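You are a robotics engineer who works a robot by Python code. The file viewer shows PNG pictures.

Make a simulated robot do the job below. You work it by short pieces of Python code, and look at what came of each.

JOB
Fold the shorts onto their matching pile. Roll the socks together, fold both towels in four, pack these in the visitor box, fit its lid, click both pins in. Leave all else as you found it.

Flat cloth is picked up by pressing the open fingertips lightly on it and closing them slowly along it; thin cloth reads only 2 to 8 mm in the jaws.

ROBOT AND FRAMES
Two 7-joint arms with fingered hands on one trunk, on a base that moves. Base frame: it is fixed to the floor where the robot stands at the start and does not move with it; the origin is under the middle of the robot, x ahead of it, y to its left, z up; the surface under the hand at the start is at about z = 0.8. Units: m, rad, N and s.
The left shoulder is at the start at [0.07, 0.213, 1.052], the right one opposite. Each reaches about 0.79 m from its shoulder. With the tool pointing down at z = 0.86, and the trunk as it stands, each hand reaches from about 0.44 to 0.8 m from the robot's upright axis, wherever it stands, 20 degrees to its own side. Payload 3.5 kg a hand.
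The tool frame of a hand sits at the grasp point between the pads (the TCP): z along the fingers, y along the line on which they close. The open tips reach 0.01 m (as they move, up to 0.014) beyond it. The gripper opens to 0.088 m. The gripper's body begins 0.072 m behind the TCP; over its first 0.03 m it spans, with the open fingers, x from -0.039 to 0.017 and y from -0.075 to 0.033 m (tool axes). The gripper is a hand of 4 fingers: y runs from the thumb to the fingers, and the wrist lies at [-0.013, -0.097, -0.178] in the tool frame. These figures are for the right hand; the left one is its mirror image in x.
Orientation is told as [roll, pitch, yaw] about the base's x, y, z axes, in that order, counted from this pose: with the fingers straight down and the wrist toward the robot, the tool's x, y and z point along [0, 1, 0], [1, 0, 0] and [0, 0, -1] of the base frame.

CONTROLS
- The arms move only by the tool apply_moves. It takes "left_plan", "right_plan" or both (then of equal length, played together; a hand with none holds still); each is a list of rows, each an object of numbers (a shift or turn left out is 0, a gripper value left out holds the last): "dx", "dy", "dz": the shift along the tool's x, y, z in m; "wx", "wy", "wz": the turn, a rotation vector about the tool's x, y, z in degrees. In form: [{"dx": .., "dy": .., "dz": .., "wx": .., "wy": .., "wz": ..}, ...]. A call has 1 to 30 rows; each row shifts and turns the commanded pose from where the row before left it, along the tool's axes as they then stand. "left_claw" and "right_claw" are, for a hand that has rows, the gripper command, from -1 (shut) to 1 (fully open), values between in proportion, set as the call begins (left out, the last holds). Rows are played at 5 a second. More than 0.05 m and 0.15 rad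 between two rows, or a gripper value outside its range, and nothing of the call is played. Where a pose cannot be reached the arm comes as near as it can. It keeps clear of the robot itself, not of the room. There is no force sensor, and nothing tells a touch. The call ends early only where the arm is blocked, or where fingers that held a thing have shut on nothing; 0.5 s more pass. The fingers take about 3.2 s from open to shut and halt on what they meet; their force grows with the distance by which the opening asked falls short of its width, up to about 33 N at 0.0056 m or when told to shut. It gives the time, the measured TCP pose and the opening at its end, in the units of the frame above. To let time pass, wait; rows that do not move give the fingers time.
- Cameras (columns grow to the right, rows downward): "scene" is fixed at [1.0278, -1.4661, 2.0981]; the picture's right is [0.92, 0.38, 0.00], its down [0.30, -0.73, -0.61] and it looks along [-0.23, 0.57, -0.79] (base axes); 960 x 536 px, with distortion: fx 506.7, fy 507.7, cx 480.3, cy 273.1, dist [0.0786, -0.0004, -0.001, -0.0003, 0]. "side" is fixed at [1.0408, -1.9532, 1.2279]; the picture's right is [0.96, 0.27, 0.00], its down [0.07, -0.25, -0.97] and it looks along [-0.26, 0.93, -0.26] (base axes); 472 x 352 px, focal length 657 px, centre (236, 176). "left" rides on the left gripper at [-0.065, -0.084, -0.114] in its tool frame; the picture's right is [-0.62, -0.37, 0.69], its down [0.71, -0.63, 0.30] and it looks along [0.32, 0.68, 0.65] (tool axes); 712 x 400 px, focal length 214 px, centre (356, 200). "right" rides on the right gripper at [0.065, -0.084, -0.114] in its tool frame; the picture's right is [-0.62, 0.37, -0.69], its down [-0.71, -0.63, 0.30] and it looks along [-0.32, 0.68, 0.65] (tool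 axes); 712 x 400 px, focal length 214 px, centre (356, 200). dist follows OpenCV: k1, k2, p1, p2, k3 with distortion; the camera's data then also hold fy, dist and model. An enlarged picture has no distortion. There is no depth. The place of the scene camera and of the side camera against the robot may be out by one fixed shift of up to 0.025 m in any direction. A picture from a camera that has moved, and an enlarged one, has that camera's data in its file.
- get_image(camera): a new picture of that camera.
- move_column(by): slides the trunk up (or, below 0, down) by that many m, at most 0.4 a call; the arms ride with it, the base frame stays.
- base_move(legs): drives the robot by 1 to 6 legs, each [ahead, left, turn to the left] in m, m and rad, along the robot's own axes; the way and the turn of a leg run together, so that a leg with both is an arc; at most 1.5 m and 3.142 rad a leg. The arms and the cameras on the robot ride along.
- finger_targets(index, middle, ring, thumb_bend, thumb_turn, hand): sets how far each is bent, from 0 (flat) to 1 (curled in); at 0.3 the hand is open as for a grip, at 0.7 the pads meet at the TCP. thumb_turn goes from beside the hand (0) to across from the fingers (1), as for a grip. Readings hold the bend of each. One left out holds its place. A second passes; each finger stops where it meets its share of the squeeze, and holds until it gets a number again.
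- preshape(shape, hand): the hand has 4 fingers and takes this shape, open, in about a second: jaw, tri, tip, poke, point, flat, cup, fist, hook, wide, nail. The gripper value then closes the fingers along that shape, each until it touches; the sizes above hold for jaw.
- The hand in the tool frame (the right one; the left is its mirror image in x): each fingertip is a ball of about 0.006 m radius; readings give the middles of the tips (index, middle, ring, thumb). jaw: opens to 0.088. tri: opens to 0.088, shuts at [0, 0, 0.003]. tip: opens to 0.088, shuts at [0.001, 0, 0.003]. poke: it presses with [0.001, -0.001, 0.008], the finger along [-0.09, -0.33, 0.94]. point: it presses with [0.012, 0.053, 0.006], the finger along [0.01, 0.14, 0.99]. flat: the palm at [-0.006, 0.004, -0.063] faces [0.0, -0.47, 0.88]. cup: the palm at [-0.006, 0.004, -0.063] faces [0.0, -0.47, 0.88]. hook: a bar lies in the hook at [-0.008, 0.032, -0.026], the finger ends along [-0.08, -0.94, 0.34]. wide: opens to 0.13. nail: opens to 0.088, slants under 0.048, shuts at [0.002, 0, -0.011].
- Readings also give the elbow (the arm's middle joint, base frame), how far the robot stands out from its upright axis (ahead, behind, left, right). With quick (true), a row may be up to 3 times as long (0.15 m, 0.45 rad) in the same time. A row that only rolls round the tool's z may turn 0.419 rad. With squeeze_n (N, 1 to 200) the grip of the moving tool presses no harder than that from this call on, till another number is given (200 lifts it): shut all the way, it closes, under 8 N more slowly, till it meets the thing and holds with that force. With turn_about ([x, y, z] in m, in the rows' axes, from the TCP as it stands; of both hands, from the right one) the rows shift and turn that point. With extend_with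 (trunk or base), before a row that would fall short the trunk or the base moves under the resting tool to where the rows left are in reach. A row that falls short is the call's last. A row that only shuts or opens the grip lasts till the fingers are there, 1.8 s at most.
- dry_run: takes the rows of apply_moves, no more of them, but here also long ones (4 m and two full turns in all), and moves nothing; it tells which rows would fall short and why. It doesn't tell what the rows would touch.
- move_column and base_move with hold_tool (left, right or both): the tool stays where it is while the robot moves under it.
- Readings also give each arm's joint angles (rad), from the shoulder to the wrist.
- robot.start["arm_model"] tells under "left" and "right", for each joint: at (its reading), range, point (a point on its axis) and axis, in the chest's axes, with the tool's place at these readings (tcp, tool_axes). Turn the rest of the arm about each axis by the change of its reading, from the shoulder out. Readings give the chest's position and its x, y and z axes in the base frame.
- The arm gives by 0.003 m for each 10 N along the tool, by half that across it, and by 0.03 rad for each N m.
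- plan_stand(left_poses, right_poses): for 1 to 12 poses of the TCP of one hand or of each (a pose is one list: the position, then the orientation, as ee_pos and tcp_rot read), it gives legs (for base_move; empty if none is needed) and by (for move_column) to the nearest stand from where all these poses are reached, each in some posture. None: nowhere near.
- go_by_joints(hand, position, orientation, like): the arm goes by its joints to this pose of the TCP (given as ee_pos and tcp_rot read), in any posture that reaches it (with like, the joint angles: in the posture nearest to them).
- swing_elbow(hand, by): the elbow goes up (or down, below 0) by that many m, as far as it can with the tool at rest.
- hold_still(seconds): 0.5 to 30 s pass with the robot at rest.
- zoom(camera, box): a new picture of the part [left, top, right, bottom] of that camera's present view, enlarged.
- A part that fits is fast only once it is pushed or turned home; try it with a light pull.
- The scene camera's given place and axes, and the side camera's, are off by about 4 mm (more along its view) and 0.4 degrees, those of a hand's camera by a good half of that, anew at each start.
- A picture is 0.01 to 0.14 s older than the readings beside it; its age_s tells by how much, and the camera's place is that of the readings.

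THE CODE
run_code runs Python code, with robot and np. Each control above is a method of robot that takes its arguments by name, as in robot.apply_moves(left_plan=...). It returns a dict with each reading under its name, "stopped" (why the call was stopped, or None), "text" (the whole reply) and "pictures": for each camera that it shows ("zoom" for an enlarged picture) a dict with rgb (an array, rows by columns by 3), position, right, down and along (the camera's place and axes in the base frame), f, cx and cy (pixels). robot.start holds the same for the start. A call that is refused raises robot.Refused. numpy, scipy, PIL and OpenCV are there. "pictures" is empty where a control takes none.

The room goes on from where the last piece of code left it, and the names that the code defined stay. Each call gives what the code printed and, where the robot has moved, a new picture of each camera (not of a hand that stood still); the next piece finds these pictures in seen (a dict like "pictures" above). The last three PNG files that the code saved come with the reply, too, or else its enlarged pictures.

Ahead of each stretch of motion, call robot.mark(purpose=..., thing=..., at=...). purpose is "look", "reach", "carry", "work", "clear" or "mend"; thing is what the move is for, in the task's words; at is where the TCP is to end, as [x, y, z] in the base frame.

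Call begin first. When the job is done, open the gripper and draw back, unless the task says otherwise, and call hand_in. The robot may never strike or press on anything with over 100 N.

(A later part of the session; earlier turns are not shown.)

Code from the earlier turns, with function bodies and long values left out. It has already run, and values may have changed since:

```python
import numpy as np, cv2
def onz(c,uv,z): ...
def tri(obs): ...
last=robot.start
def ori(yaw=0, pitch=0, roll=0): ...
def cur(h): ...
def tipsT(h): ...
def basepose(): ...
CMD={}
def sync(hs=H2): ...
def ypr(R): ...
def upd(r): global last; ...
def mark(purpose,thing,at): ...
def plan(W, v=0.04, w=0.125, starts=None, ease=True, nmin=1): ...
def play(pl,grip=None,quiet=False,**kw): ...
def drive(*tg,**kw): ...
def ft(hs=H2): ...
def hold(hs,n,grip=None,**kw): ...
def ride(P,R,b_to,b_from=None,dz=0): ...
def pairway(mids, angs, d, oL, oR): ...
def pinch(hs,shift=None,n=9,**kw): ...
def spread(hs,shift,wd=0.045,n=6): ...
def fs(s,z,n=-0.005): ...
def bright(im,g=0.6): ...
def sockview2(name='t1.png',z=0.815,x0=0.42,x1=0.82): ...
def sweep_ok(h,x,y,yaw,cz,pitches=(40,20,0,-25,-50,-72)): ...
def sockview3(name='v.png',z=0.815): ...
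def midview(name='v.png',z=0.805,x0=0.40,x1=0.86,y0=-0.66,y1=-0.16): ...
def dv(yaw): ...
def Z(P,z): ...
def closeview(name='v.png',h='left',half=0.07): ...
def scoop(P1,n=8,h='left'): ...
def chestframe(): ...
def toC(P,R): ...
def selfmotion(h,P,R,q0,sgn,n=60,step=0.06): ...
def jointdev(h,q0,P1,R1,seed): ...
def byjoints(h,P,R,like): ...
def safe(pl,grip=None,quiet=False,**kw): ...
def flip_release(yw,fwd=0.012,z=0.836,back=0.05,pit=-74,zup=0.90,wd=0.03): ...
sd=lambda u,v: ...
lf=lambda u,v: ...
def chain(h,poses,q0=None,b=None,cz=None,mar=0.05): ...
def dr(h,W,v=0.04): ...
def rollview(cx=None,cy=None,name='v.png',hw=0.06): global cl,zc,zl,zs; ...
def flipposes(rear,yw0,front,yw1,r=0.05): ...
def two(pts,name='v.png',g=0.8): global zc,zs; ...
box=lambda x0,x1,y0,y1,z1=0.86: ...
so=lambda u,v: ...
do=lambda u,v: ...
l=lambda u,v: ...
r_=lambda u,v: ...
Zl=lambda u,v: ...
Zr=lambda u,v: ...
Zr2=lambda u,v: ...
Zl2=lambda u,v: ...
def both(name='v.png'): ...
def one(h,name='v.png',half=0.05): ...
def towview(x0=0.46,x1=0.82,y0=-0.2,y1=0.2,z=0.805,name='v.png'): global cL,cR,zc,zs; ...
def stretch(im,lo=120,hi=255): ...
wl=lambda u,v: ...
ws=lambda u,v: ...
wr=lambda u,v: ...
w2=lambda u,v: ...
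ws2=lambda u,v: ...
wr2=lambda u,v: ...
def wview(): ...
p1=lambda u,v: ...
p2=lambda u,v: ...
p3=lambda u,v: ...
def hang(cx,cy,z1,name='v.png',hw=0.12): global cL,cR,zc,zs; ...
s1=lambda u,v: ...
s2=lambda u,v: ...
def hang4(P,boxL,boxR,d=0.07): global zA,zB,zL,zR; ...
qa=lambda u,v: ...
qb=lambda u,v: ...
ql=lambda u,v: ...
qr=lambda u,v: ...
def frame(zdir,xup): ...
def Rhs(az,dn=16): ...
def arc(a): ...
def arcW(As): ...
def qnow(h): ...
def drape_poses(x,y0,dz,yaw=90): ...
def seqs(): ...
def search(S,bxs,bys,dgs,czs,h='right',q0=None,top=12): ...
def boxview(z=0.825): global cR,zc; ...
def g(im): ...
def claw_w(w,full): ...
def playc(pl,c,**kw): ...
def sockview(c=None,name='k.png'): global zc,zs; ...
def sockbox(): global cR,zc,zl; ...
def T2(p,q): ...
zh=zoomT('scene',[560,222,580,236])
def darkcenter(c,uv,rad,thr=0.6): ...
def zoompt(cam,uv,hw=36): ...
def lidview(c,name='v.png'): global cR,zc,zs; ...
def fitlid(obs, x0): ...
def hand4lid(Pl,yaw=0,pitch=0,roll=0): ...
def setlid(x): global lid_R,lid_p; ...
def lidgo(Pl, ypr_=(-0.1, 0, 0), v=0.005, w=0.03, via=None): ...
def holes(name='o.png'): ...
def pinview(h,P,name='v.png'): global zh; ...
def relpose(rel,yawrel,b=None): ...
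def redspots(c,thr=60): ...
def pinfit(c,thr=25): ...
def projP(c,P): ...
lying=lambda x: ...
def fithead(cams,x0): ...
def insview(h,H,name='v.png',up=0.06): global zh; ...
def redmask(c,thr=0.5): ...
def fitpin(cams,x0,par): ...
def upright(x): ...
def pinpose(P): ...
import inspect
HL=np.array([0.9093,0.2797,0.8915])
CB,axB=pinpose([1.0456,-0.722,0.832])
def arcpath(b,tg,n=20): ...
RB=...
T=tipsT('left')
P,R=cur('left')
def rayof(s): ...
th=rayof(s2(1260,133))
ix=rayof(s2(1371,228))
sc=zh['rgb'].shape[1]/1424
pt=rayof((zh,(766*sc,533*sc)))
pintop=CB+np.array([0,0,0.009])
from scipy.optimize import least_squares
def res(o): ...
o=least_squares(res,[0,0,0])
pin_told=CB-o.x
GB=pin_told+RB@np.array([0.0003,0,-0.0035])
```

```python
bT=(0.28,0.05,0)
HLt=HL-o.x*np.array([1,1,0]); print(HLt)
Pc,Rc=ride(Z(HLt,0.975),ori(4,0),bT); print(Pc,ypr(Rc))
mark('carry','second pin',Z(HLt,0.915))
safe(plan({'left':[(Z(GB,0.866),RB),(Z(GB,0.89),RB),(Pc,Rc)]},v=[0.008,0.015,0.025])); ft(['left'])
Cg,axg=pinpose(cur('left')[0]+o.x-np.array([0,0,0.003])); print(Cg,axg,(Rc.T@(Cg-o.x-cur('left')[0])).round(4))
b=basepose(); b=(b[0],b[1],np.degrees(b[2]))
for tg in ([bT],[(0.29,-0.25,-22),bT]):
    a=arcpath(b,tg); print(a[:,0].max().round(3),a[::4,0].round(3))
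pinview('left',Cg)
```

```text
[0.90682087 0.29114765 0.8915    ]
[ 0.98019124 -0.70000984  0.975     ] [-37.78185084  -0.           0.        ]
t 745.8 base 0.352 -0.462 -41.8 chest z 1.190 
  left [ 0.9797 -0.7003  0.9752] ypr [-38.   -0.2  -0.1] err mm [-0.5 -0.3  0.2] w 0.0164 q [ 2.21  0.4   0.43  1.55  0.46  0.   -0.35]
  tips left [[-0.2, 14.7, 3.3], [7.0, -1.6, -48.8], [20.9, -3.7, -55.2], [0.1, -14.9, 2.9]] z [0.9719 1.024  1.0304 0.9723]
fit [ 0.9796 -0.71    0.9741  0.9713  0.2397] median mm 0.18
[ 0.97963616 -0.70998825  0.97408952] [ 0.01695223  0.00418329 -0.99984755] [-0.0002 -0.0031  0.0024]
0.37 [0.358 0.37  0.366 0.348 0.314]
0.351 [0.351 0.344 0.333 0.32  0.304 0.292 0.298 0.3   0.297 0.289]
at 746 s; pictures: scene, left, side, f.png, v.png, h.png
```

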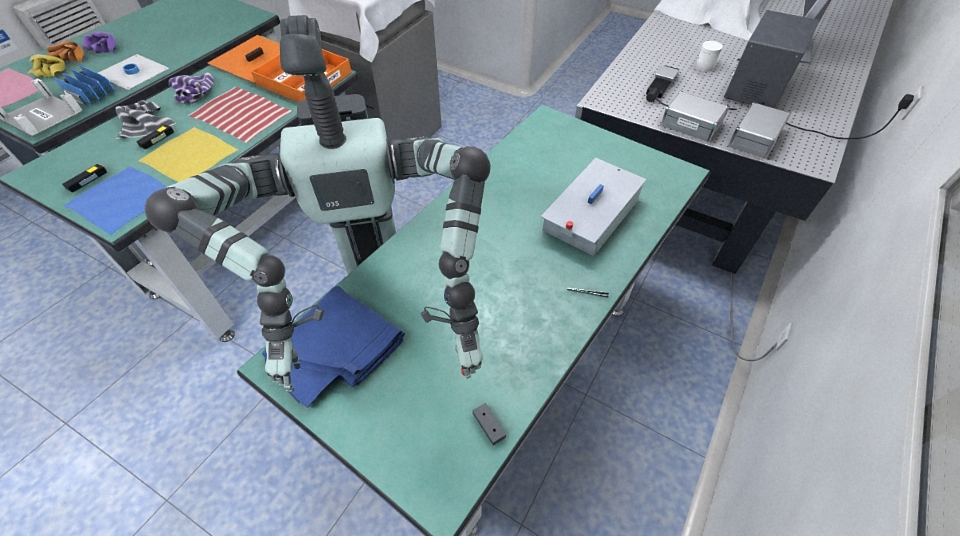

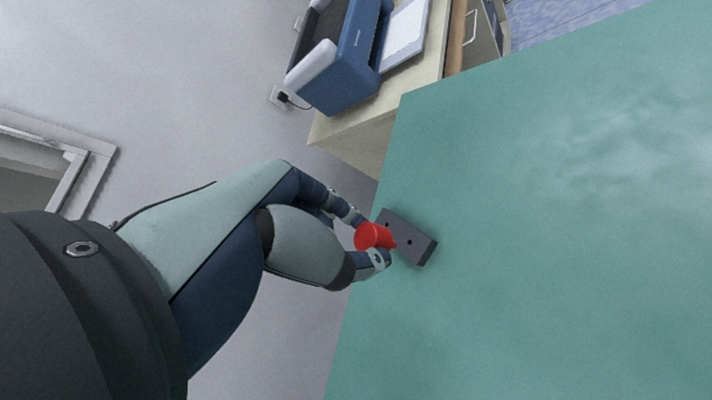

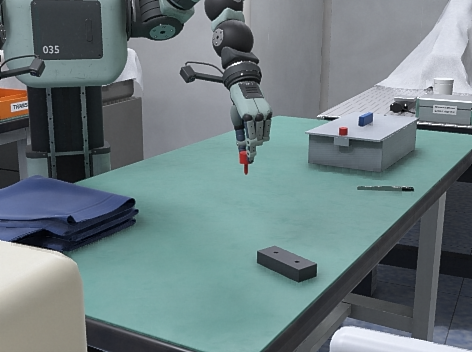

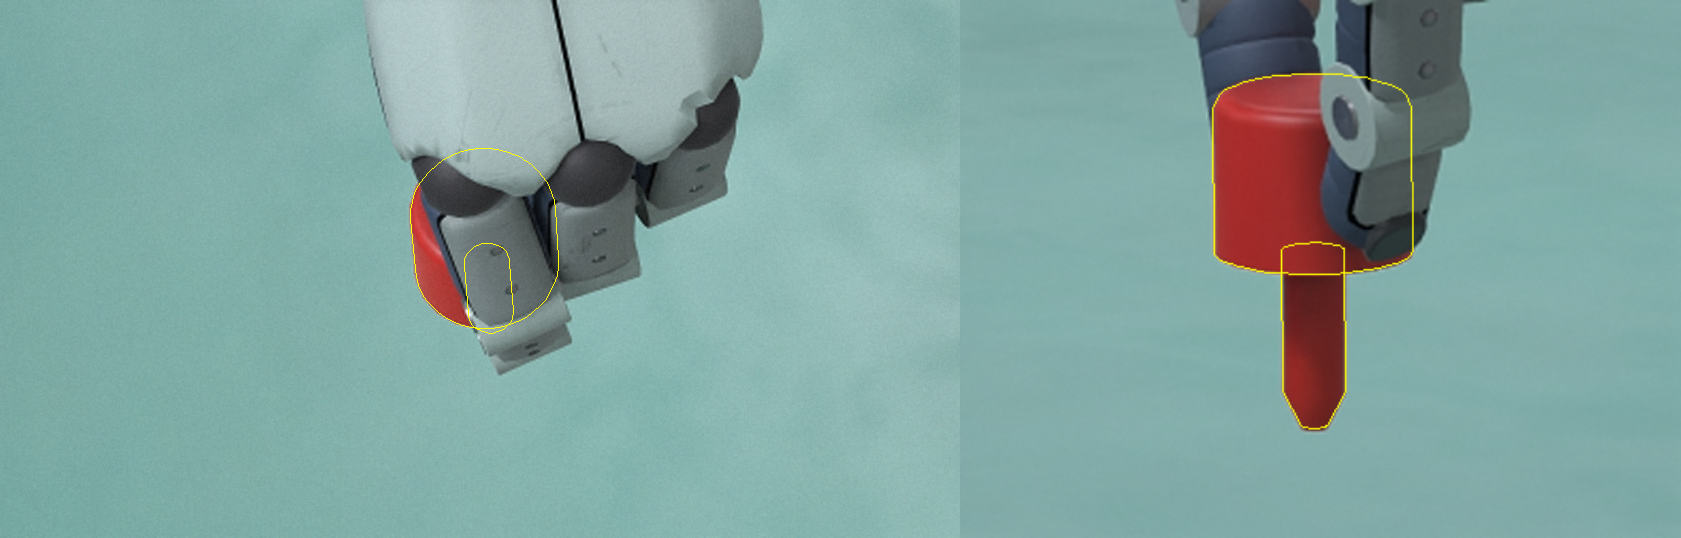

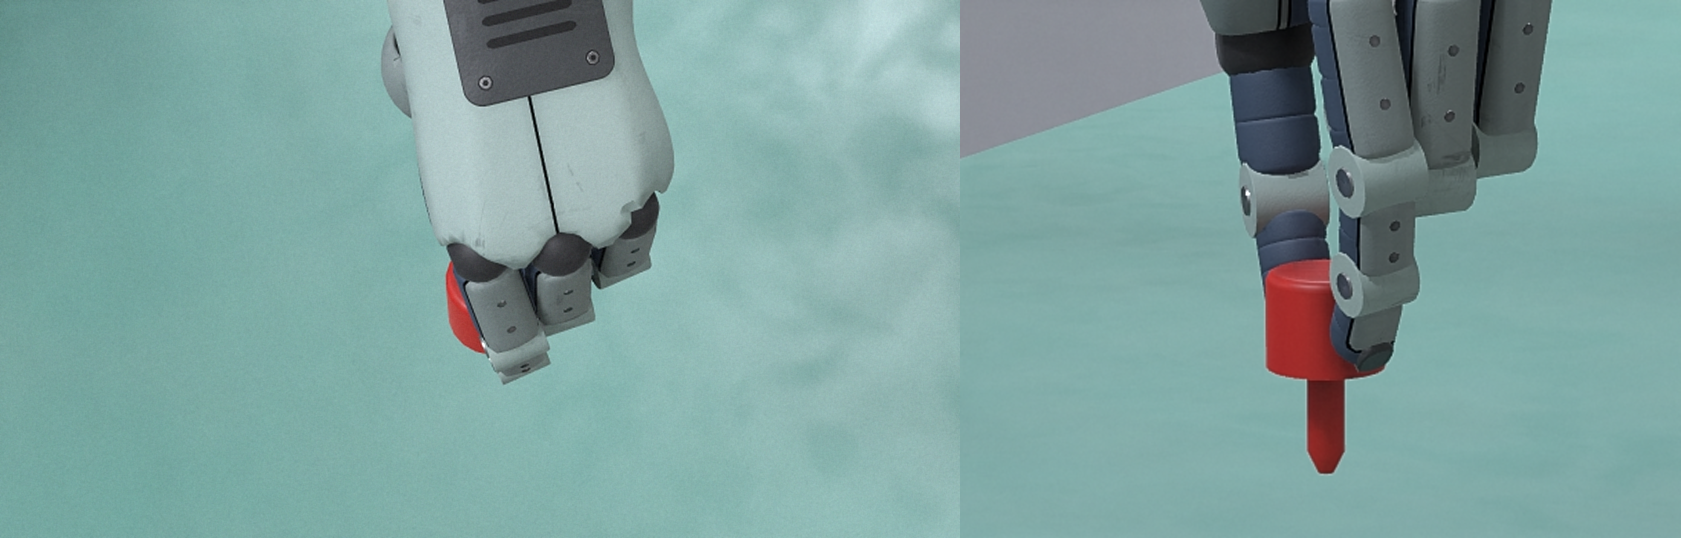

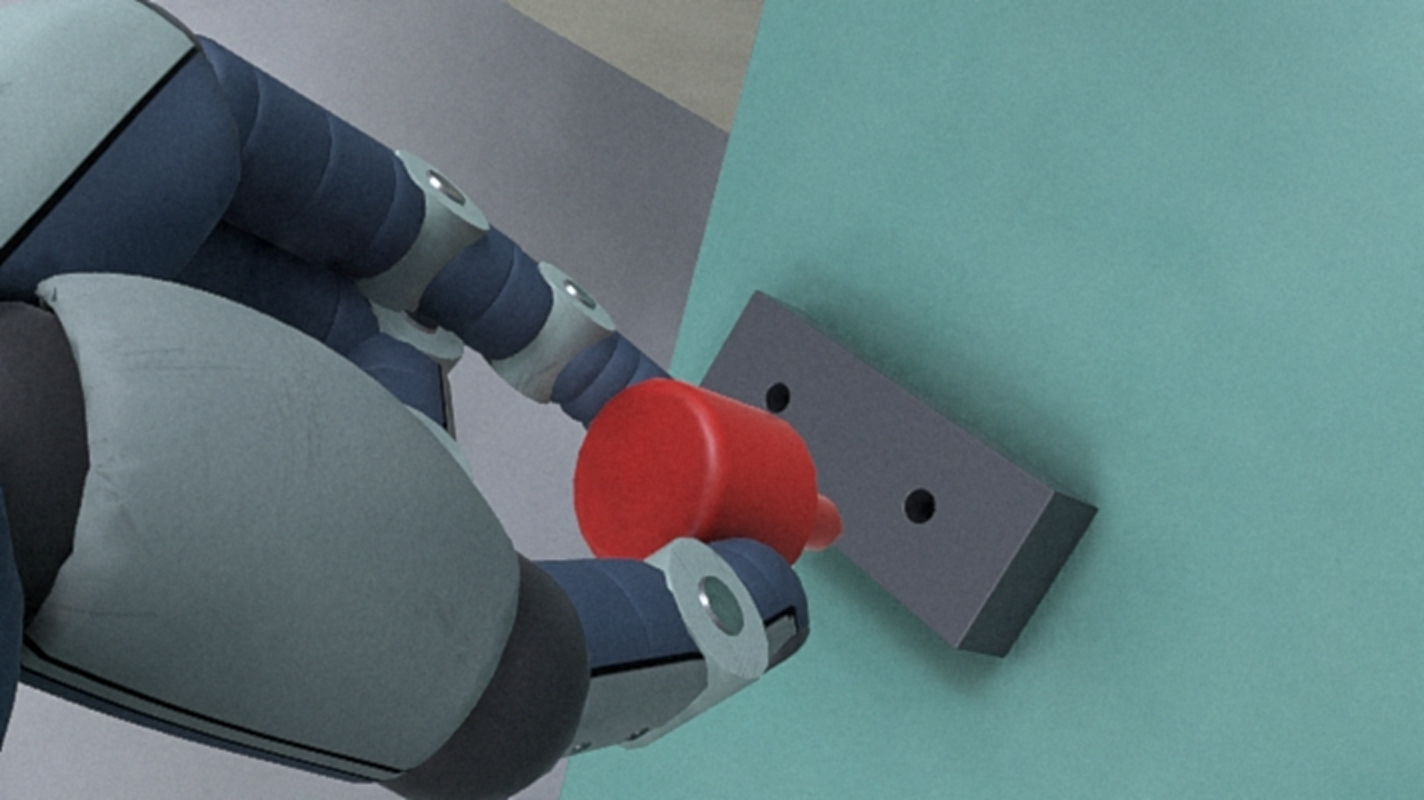

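```python
mark('carry','second pin',Z(HLt,0.915))
r=drive((0.29,-0.25,-22),bT)
if not r['stopped'] and last['left_grip_width']>0.012:
    RL=ori(4,0)
    safe(plan({'left':[(Z(HLt+np.array([0.002,0,0]),0.931),RL)]},v=0.015)); ft(['left'])
    Cg,axg=pinpose(cur('left')[0]+o.x-np.array([0.002,0,0.003])); print(Cg,axg,'tip',Cg+0.029*axg,'HL',HL)
    insview('left',HL)
```

```text
t 749.7 base 0.285 0.050 -0.2 chest z 1.190 
  left [0.9095 0.288  0.9749] ypr [ 3.6 -0.   0. ] err mm [0. 0. 0.] w 0.0147 q [ 2.21  0.4   0.43  1.55  0.46  0.   -0.35]
  right [ 0.8486 -0.1234  0.9905] ypr [-12.6   0.1  -0.2] err mm [0. 0. 0.] w 0.0454 q [ 2.15  0.44  0.88  1.79  1.    0.23 -0.08]
t 750.7 base 0.285 0.050 -0.2 chest z 1.190 
  left [0.9093 0.2901 0.9311] ypr [ 3.9 -0.1  0. ] err mm [ 0.4 -1.   0.1] w 0.0147 q [ 2.11  0.39  0.41  1.53  0.41  0.08 -0.35]
  tips left [[0.3, 14.9, 4.2], [7.0, -1.6, -48.8], [20.9, -3.7, -55.2], [-0.1, -13.9, 2.8]] z [0.9269 0.9799 0.9863 0.9283]
fit [  0.9122   0.2899   0.9274   3.6887 -13.4661] median mm 0.39
[0.91222464 0.28994804 0.9273566 ] [ 0.06257323 -0.23241382 -0.97060208] tip [0.91403927 0.28320804 0.89920914] HL [0.9093 0.2797 0.8915]
at 751 s; pictures: scene, right, left, side, f.png, v.png, h.png
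```

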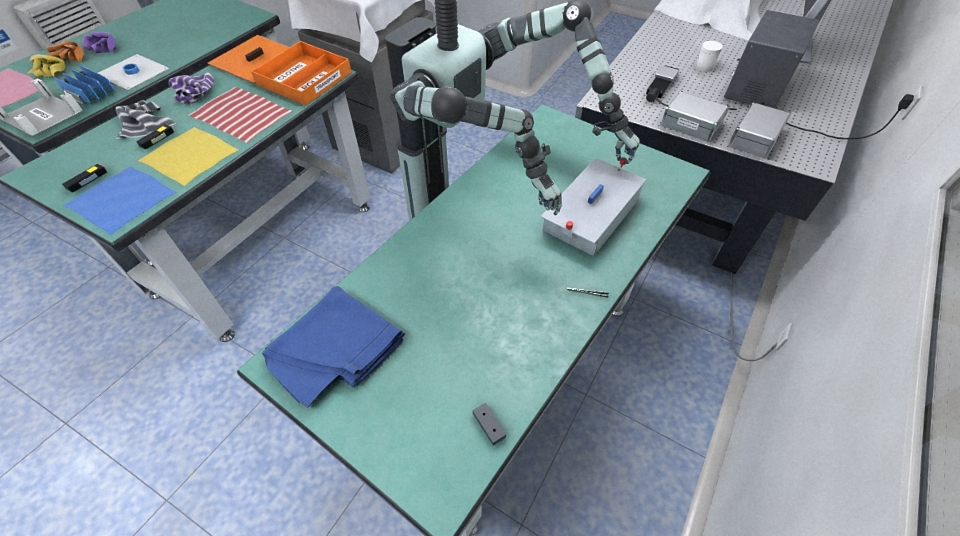

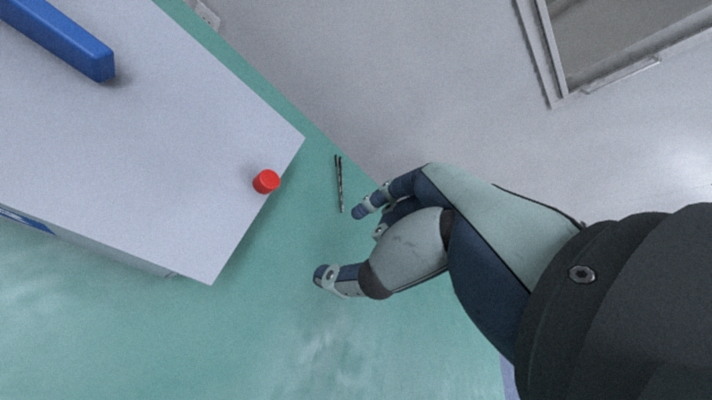

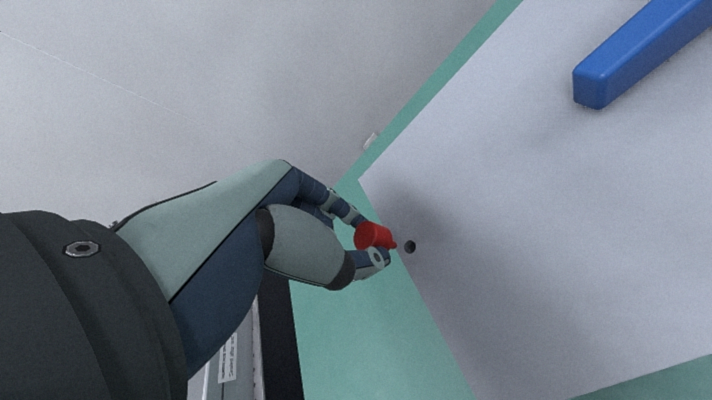

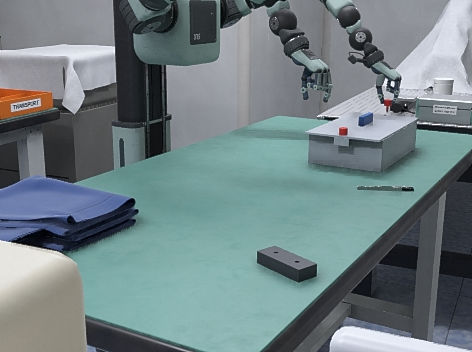

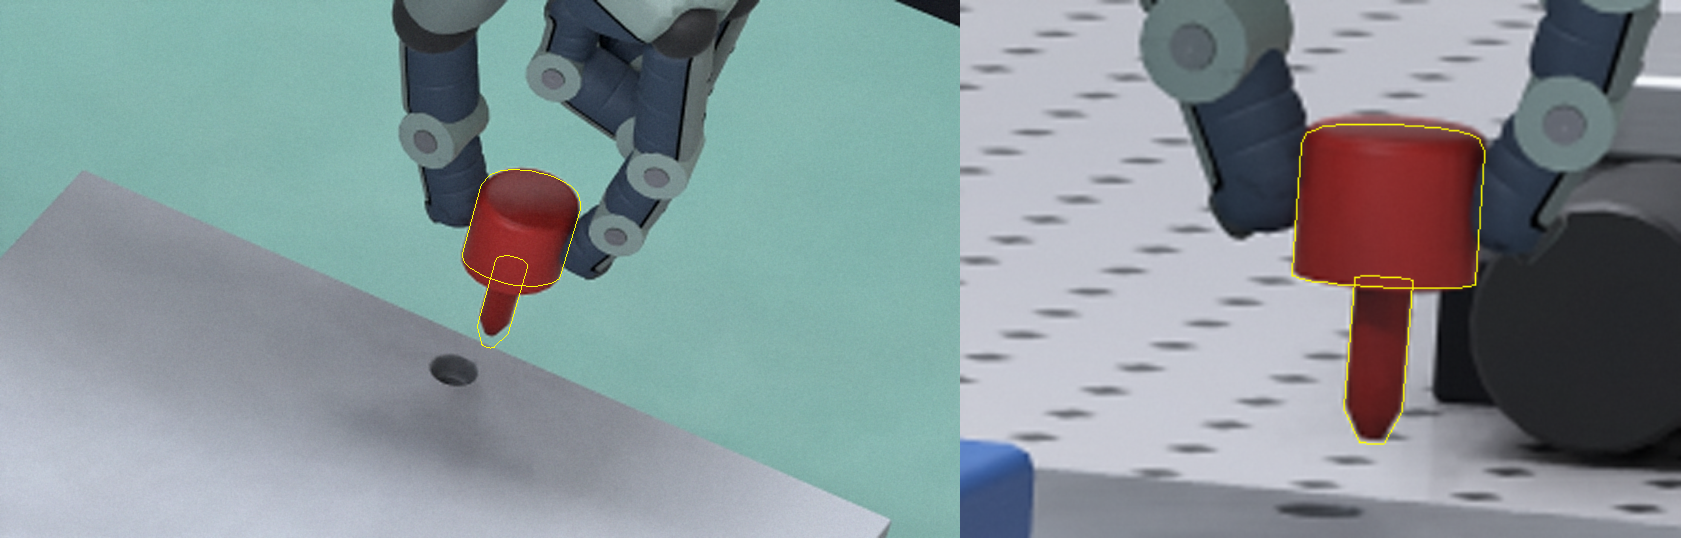

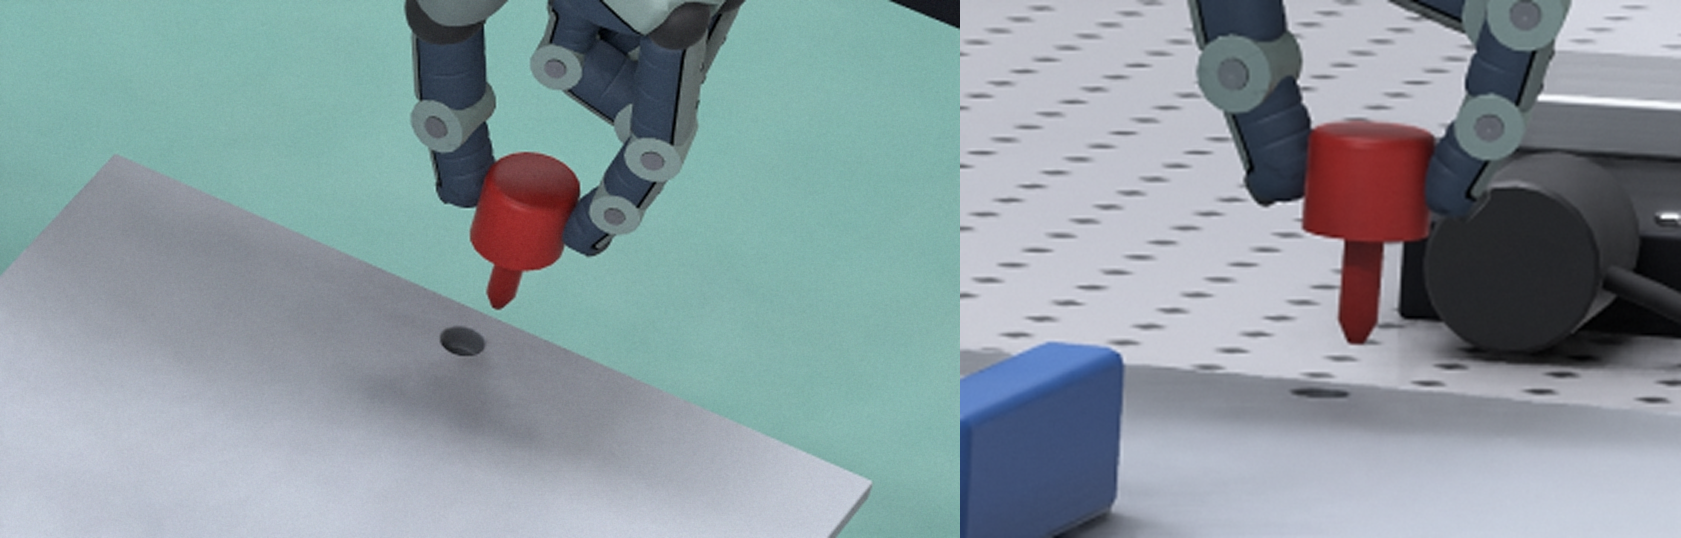

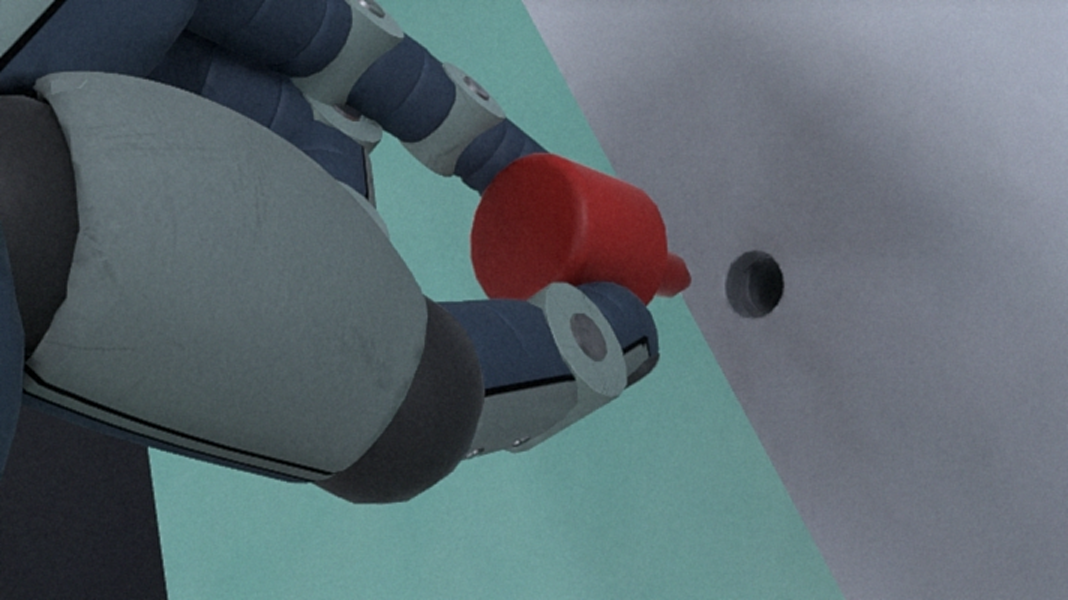

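```python
tip=tri([s1(498,305),s2(1356,342)]); hole=tri([s1(462,341),s2(1320,393)]); top=tri([s1(531,177),s2(1372,130)])
print(tip,hole,top); d=tip[0]-top[0]; print(d,np.linalg.norm(d)); print('hole-tip',hole[0]-tip[0])
sc=zh['rgb'].shape[1]/1068
hh=onz(zh,(755*sc,285*sc),0.8905); print('hand cam hole',hh)
P,R=cur('left')
for z in (0.899,0.900,0.901): print(z,onz(zh,(685*sc,279*sc),z), onz(zh,(528*sc,227*sc),z+0.038))
print(P)
```

```text
(array([0.91250525, 0.28806592, 0.89922603]), [np.float64(4.898488551373423e-05), np.float64(4.8984885513780416e-05)]) (array([0.90846986, 0.28148216, 0.89062566]), [np.float64(0.00013519198969233817), np.float64(0.00013519198969206796)]) (array([0.9123169 , 0.28832101, 0.93724969]), [np.float64(0.0004679690760595755), np.float64(0.0004679690760593616)])
[ 0.00018836 -0.0002551  -0.03802367] 0.038024988998840714
hole-tip [-0.0040354  -0.00658376 -0.00860037]
hand cam hole [0.90327115 0.28224553 0.8905    ]
0.899 [0.90733633 0.28863033 0.899     ] [0.90806531 0.28795463 0.937     ]
0.9 [0.90680846 0.28816518 0.9       ] [0.90734369 0.28733102 0.938     ]
0.901 [0.9062806  0.28770002 0.901     ] [0.90662206 0.28670741 0.939     ]
[0.90925072 0.29010366 0.9311    ]
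at 751 s; pictures: none, as the robot has not moved
```

```python
P,R=CMD['left']; Pn=cur('left')[0]
P1=np.array([Pn[0]-0.004,Pn[1]-0.0065,0.927]); P2=Z(P1,0.9085)
mark('carry','second pin',P2)
safe(plan({'left':[(P1,R),(Z(P1,0.924),R),(P2,R)]},v=[0.004,0.002,0.004])); ft(['left'])
Cg,axg=pinpose([0.9085,0.2815,0.908]); print(Cg,axg)
insview('left',HL)
```

```text
t 753.0 base 0.285 0.050 -0.2 chest z 1.190 
  left [0.9057 0.2824 0.9095] ypr [ 3.9 -0.1  0.1] err mm [ 0.4 -1.2  1. ] w 0.0161 q [ 2.06  0.37  0.41  1.53  0.4   0.12 -0.33]
  tips left [[-1.4, 14.0, 3.1], [7.0, -1.6, -48.8], [20.9, -3.7, -55.2], [0.3, -14.7, 2.9]] z [0.9064 0.9583 0.9647 0.9066]
fit [0.9088 0.279  0.9072 1.3467 2.3126] median mm 0.23
[0.9088147  0.27897594 0.90720119] [ 0.02348234  0.04034026 -0.99891003]
at 753 s; pictures: scene, left, side, f.png, v.png, h.png
```

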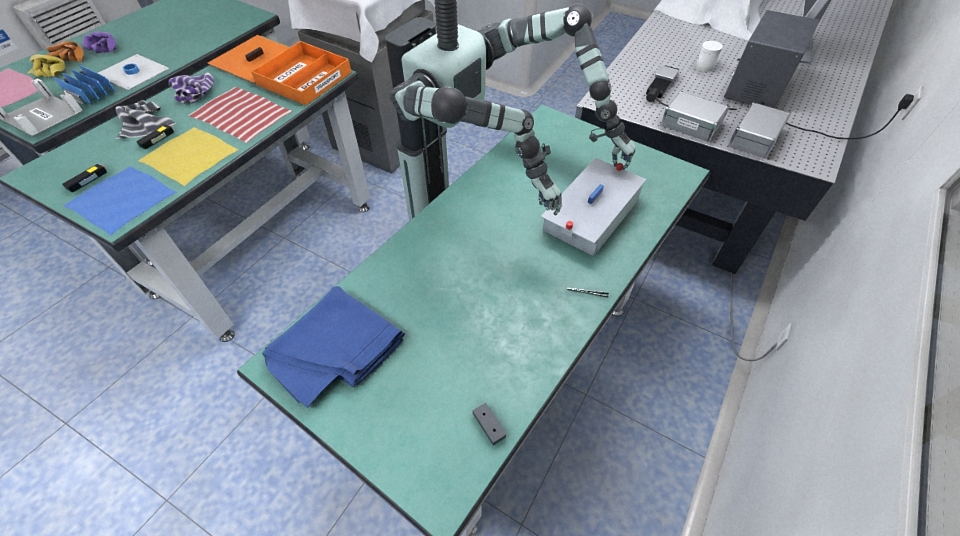

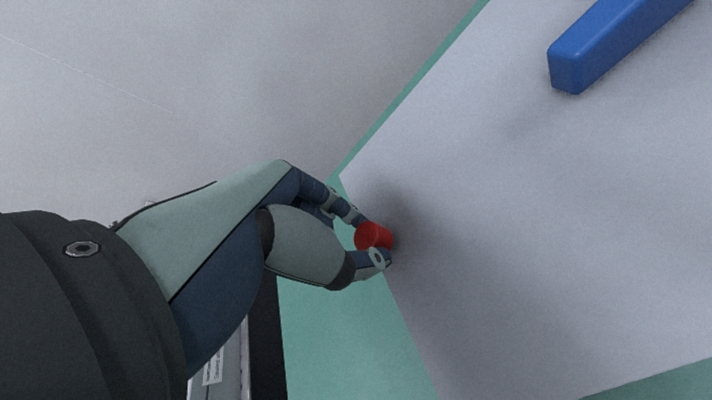

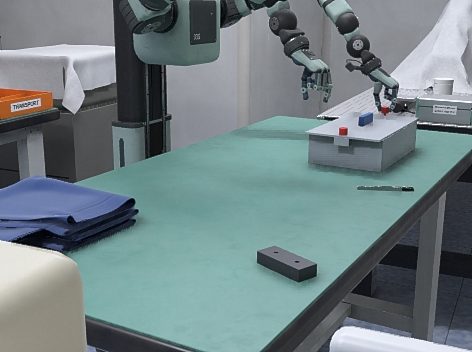

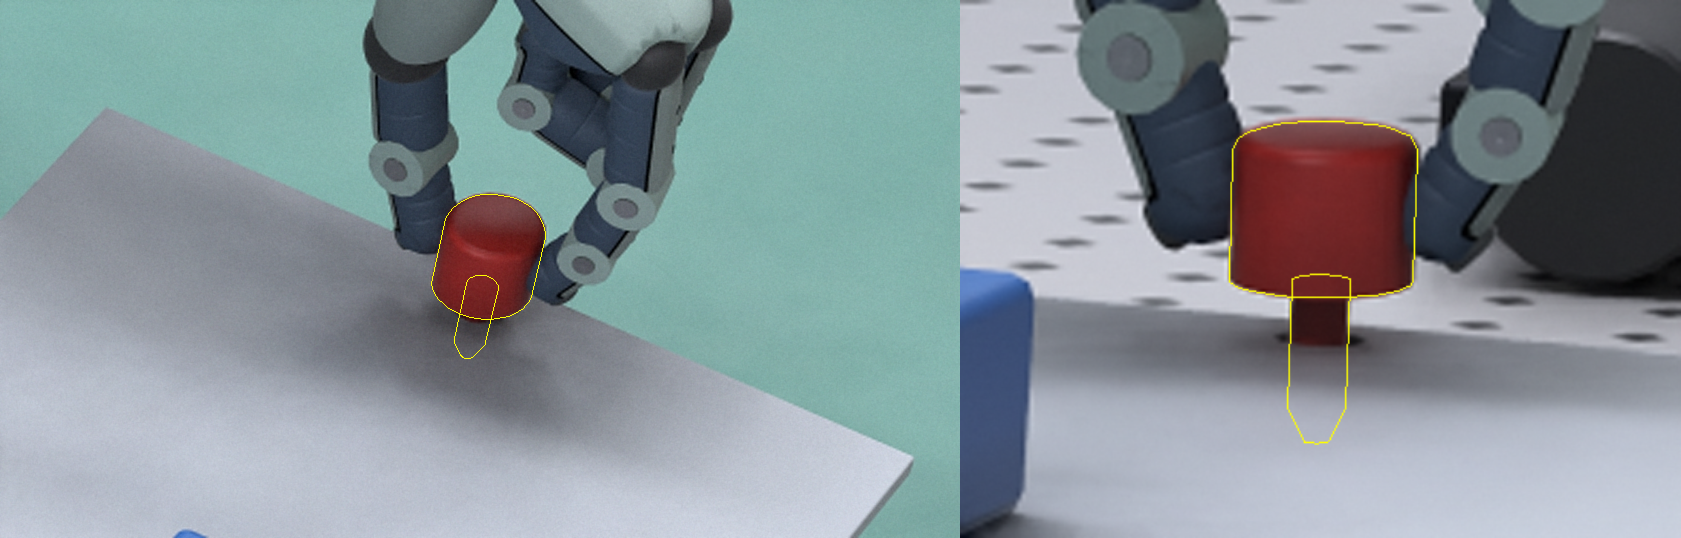

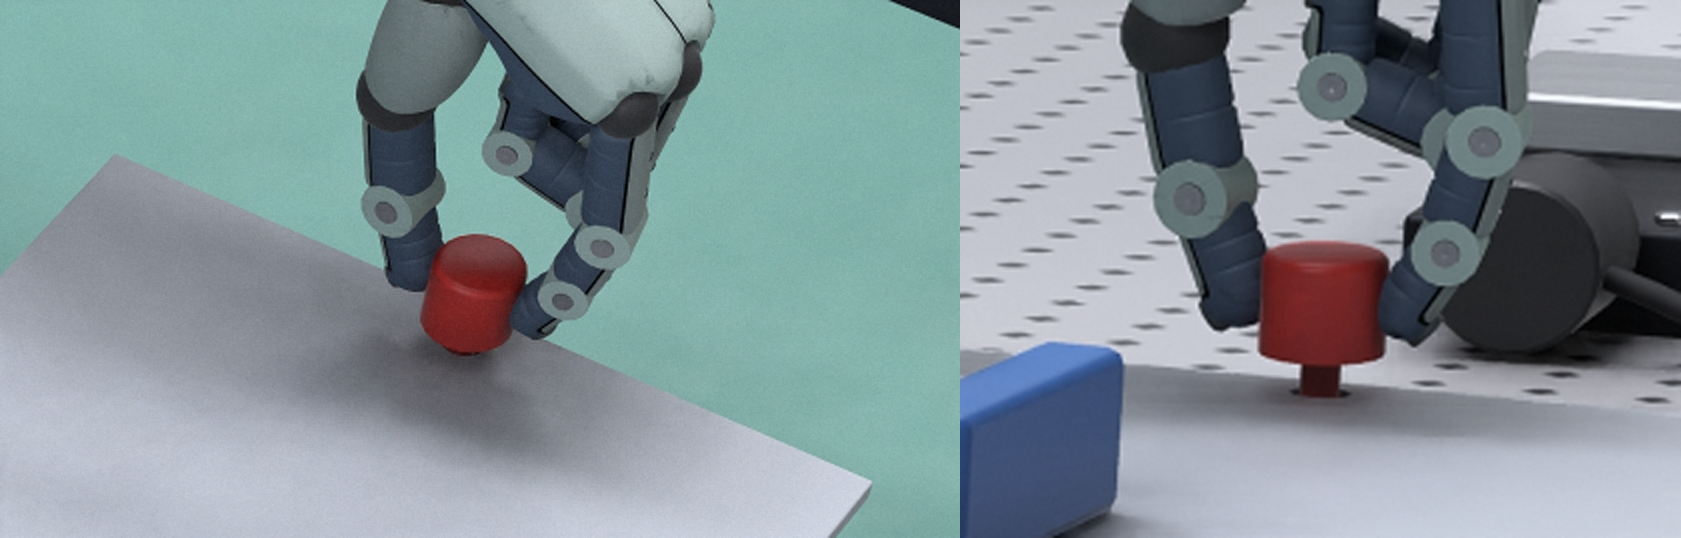

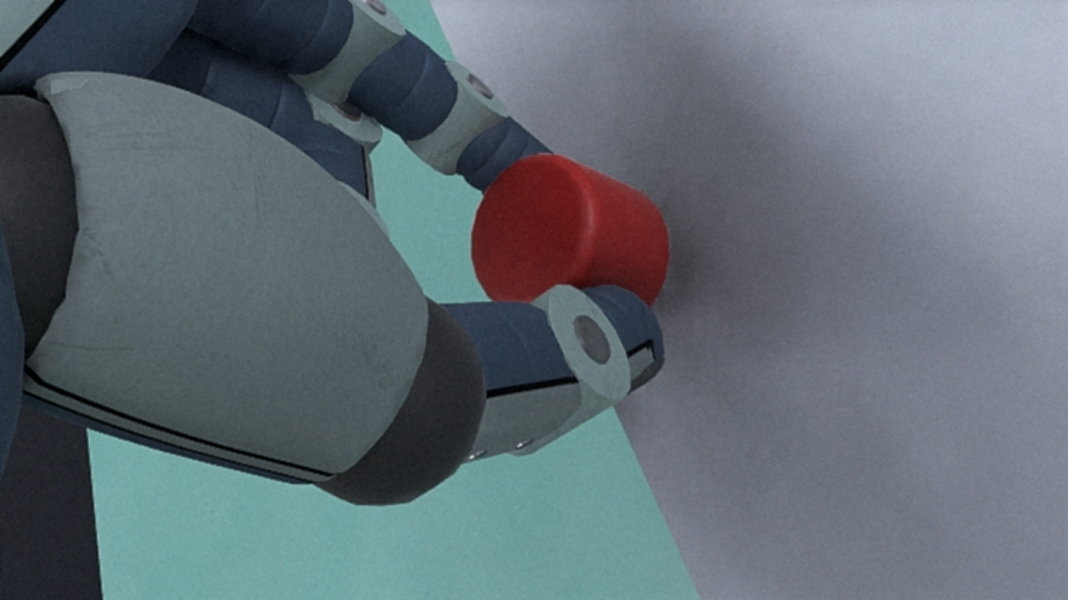

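```python
P,R=CMD['left']
RpL=ori(4,19,-5); print((RpL@np.array([0.09,-0.33,0.94])).round(3))
ballT=np.array([0.9052,0.282,0.0]); offb=RpL@np.array([-0.0016,-0.0002,0.0025])
Pup=Z(ballT-offb,0.945)
mark('clear','second pin',Z(P,0.935))
play({'left':[(P+np.array([0,0,0.001]),R)]*2},grip={'left':0.04},squeeze_n=30,quiet=True); print(last['left_grip_width'])
mark('reach','second pin',Pup)
if last['left_grip_width']>0.03:
    safe(plan({'left':[(Z(P,0.932),R),(Pup,RpL)]},v=[0.012,0.02]),quiet=True)
    upd(robot.preshape(shape='poke',hand='left')); sync()
    safe(plan({'left':[(Z(Pup,0.932),RpL)]},v=0.004)); ft(['left'])
Cg,axg=pinpose([0.9085,0.28,0.907]); print(Cg,axg)
insview('left',HL)
```

```text
[-0.005  0.007 -1.   ]
0.0384
t 759.2 base 0.285 0.050 -0.2 chest z 1.190 
  left [0.9041 0.2839 0.9312] ypr [ 3.9 18.8 -4.9] err mm [-0.4  0.2 -0.8] w 0.0000 q [ 2.1   0.52  0.35  1.78  0.12  0.59 -0.44]
  tips left [[-2.4, -0.5, 3.3], [6.8, -3.1, -39.8], [21.7, -6.5, -46.3], [-4.7, -1.5, -34.7]] z [0.9281 0.9672 0.971  0.9638]
fit [0.9082 0.2793 0.9072 1.5581 1.726 ] median mm 0.18
[0.90817982 0.27933079 0.9071814 ] [ 0.02717747  0.03010905 -0.99917708]
at 759 s; pictures: scene, left, side, f.png, v.png, h.png
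```

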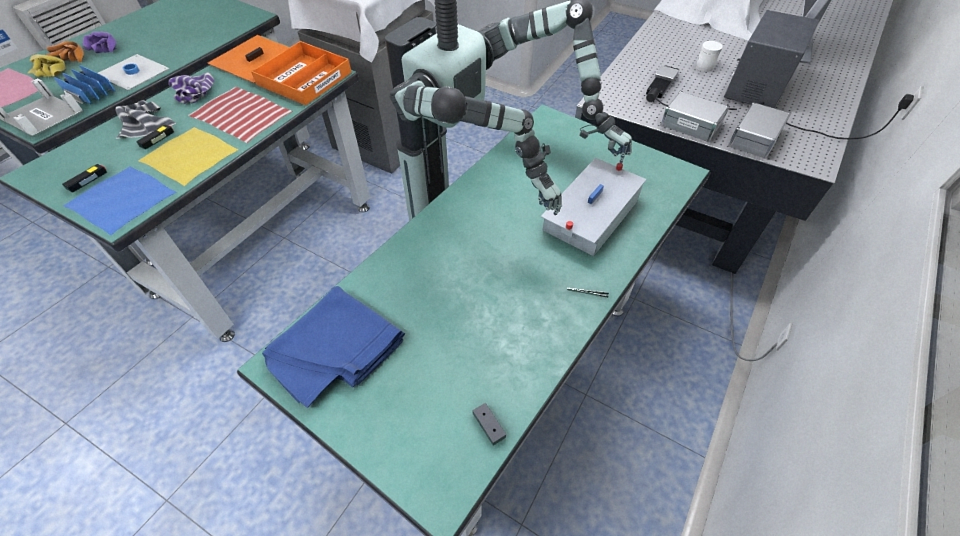

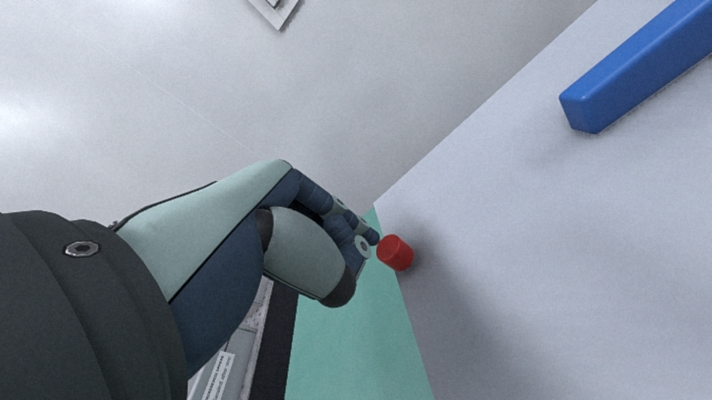

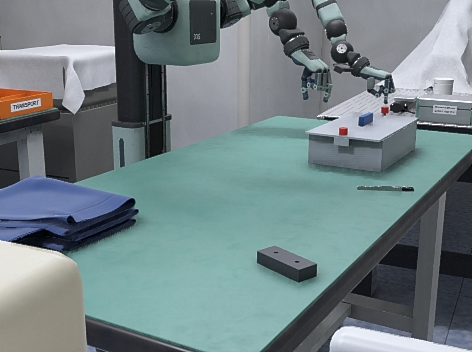

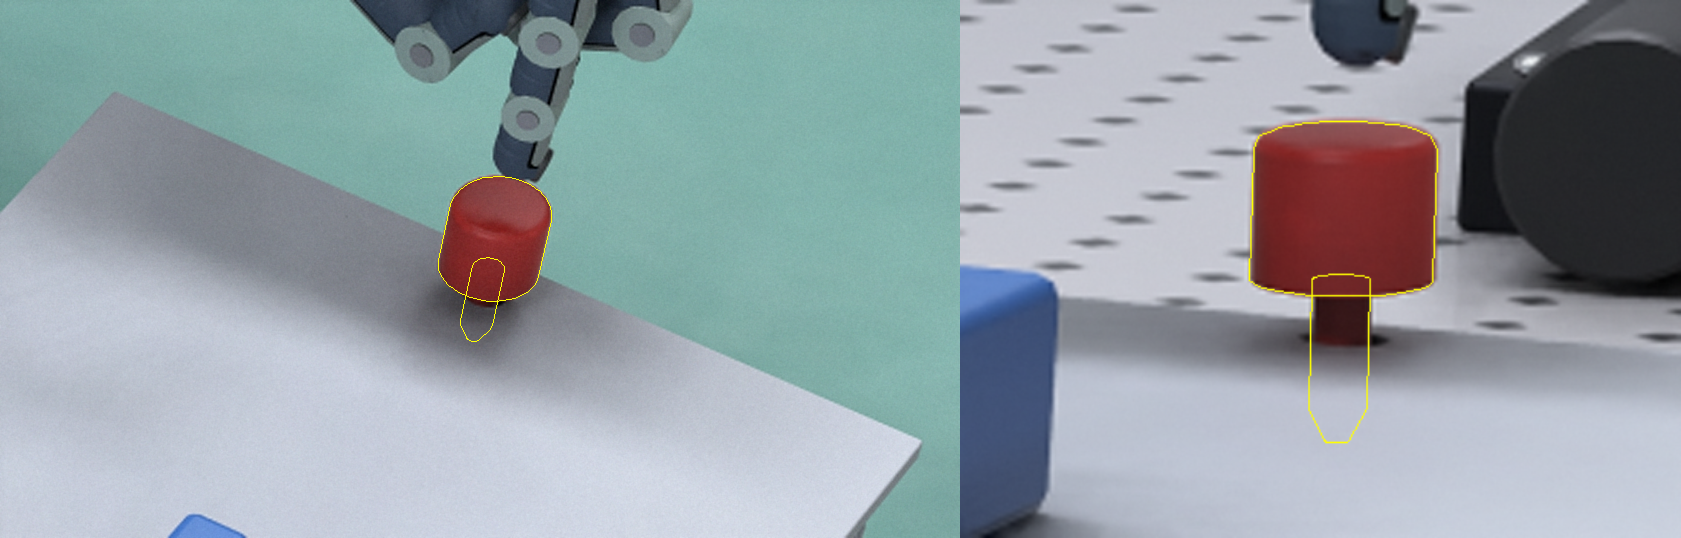

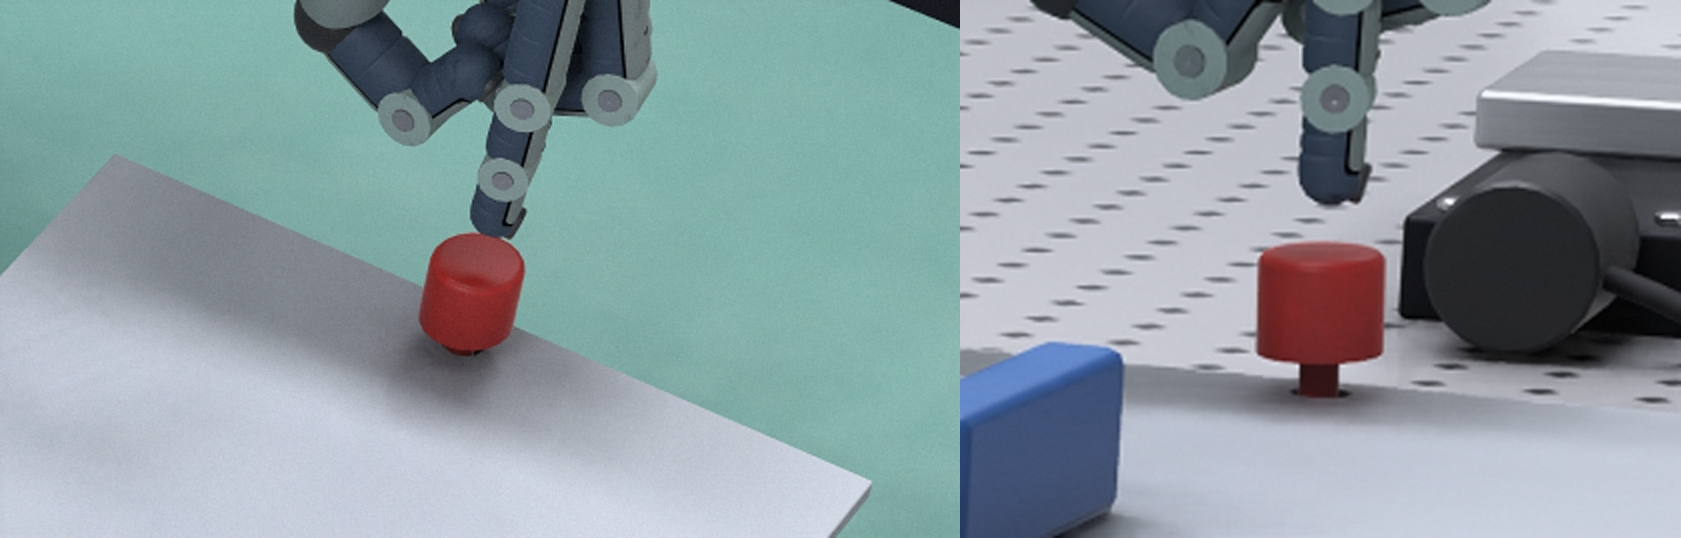

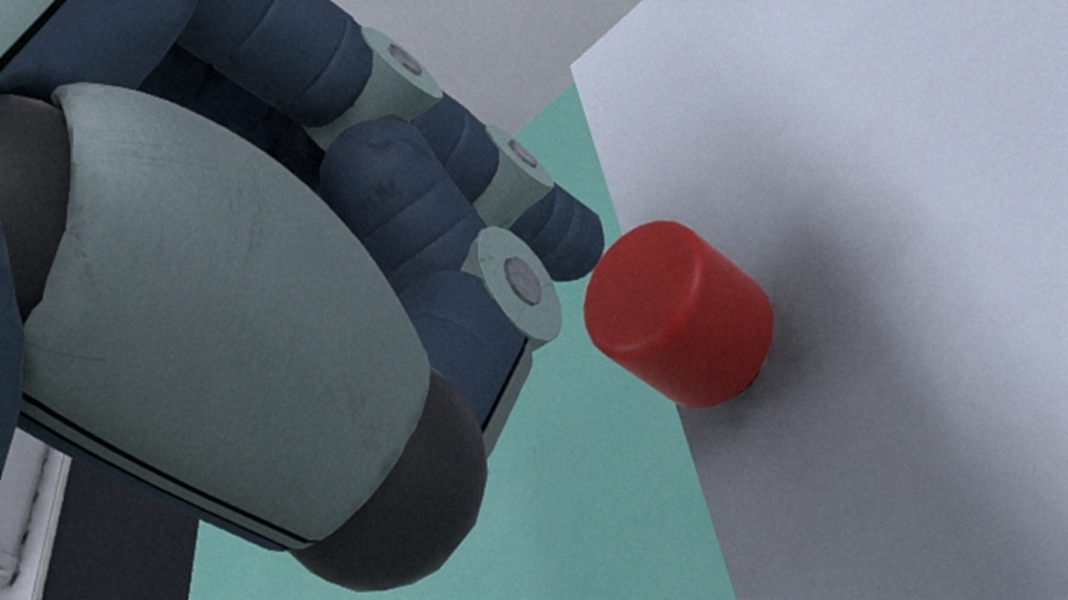

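```python
tipb=tri([s1(495,212),s2(1331,175)])[0]; top=tri([s1(477,259),s2(1321,252)])[0]; print(tipb,top)
dxy=np.clip(np.array([0.9084,0.280])-tipb[:2],-0.003,0.003); print(dxy)
P,R=CMD['left']; Pk=P+np.array([dxy[0],dxy[1],0])
mark('work','second pin',Z(Pk,0.9115))
safe(plan({'left':[(Z(Pk,0.926),R),(Z(Pk,0.9115),R)]},v=[0.004,0.0025])); ft(['left'])
Cg,axg=pinpose([0.9085,0.28,0.903]); print(Cg,axg)
insview('left',HL)
```

```text
[0.90807654 0.28091712 0.92980608] [0.90737798 0.27976906 0.91613541]
[ 0.00032346 -0.00091712]
t 761.5 base 0.285 0.050 -0.2 chest z 1.190 
  left [0.9073 0.282  0.9202] ypr [ 4.2 20.  -5.2] err mm [ 2.5 -0.9  8.7] w 0.0000 q [ 2.05  0.5   0.34  1.74  0.08  0.62 -0.46]
  tips left [[-1.2, 2.9, 3.6], [6.8, -3.1, -39.8], [21.7, -6.5, -46.3], [-4.7, -1.5, -34.7]] z [0.9179 0.9558 0.9595 0.9526]
fit [ 0.9126  0.2794  0.9062 -7.5799  0.4537] median mm 0.3
[0.91258117 0.27936004 0.90624113] [-0.13190386  0.00784895 -0.99123144]
at 761 s; pictures: scene, left, side, f.png, v.png, h.png
```

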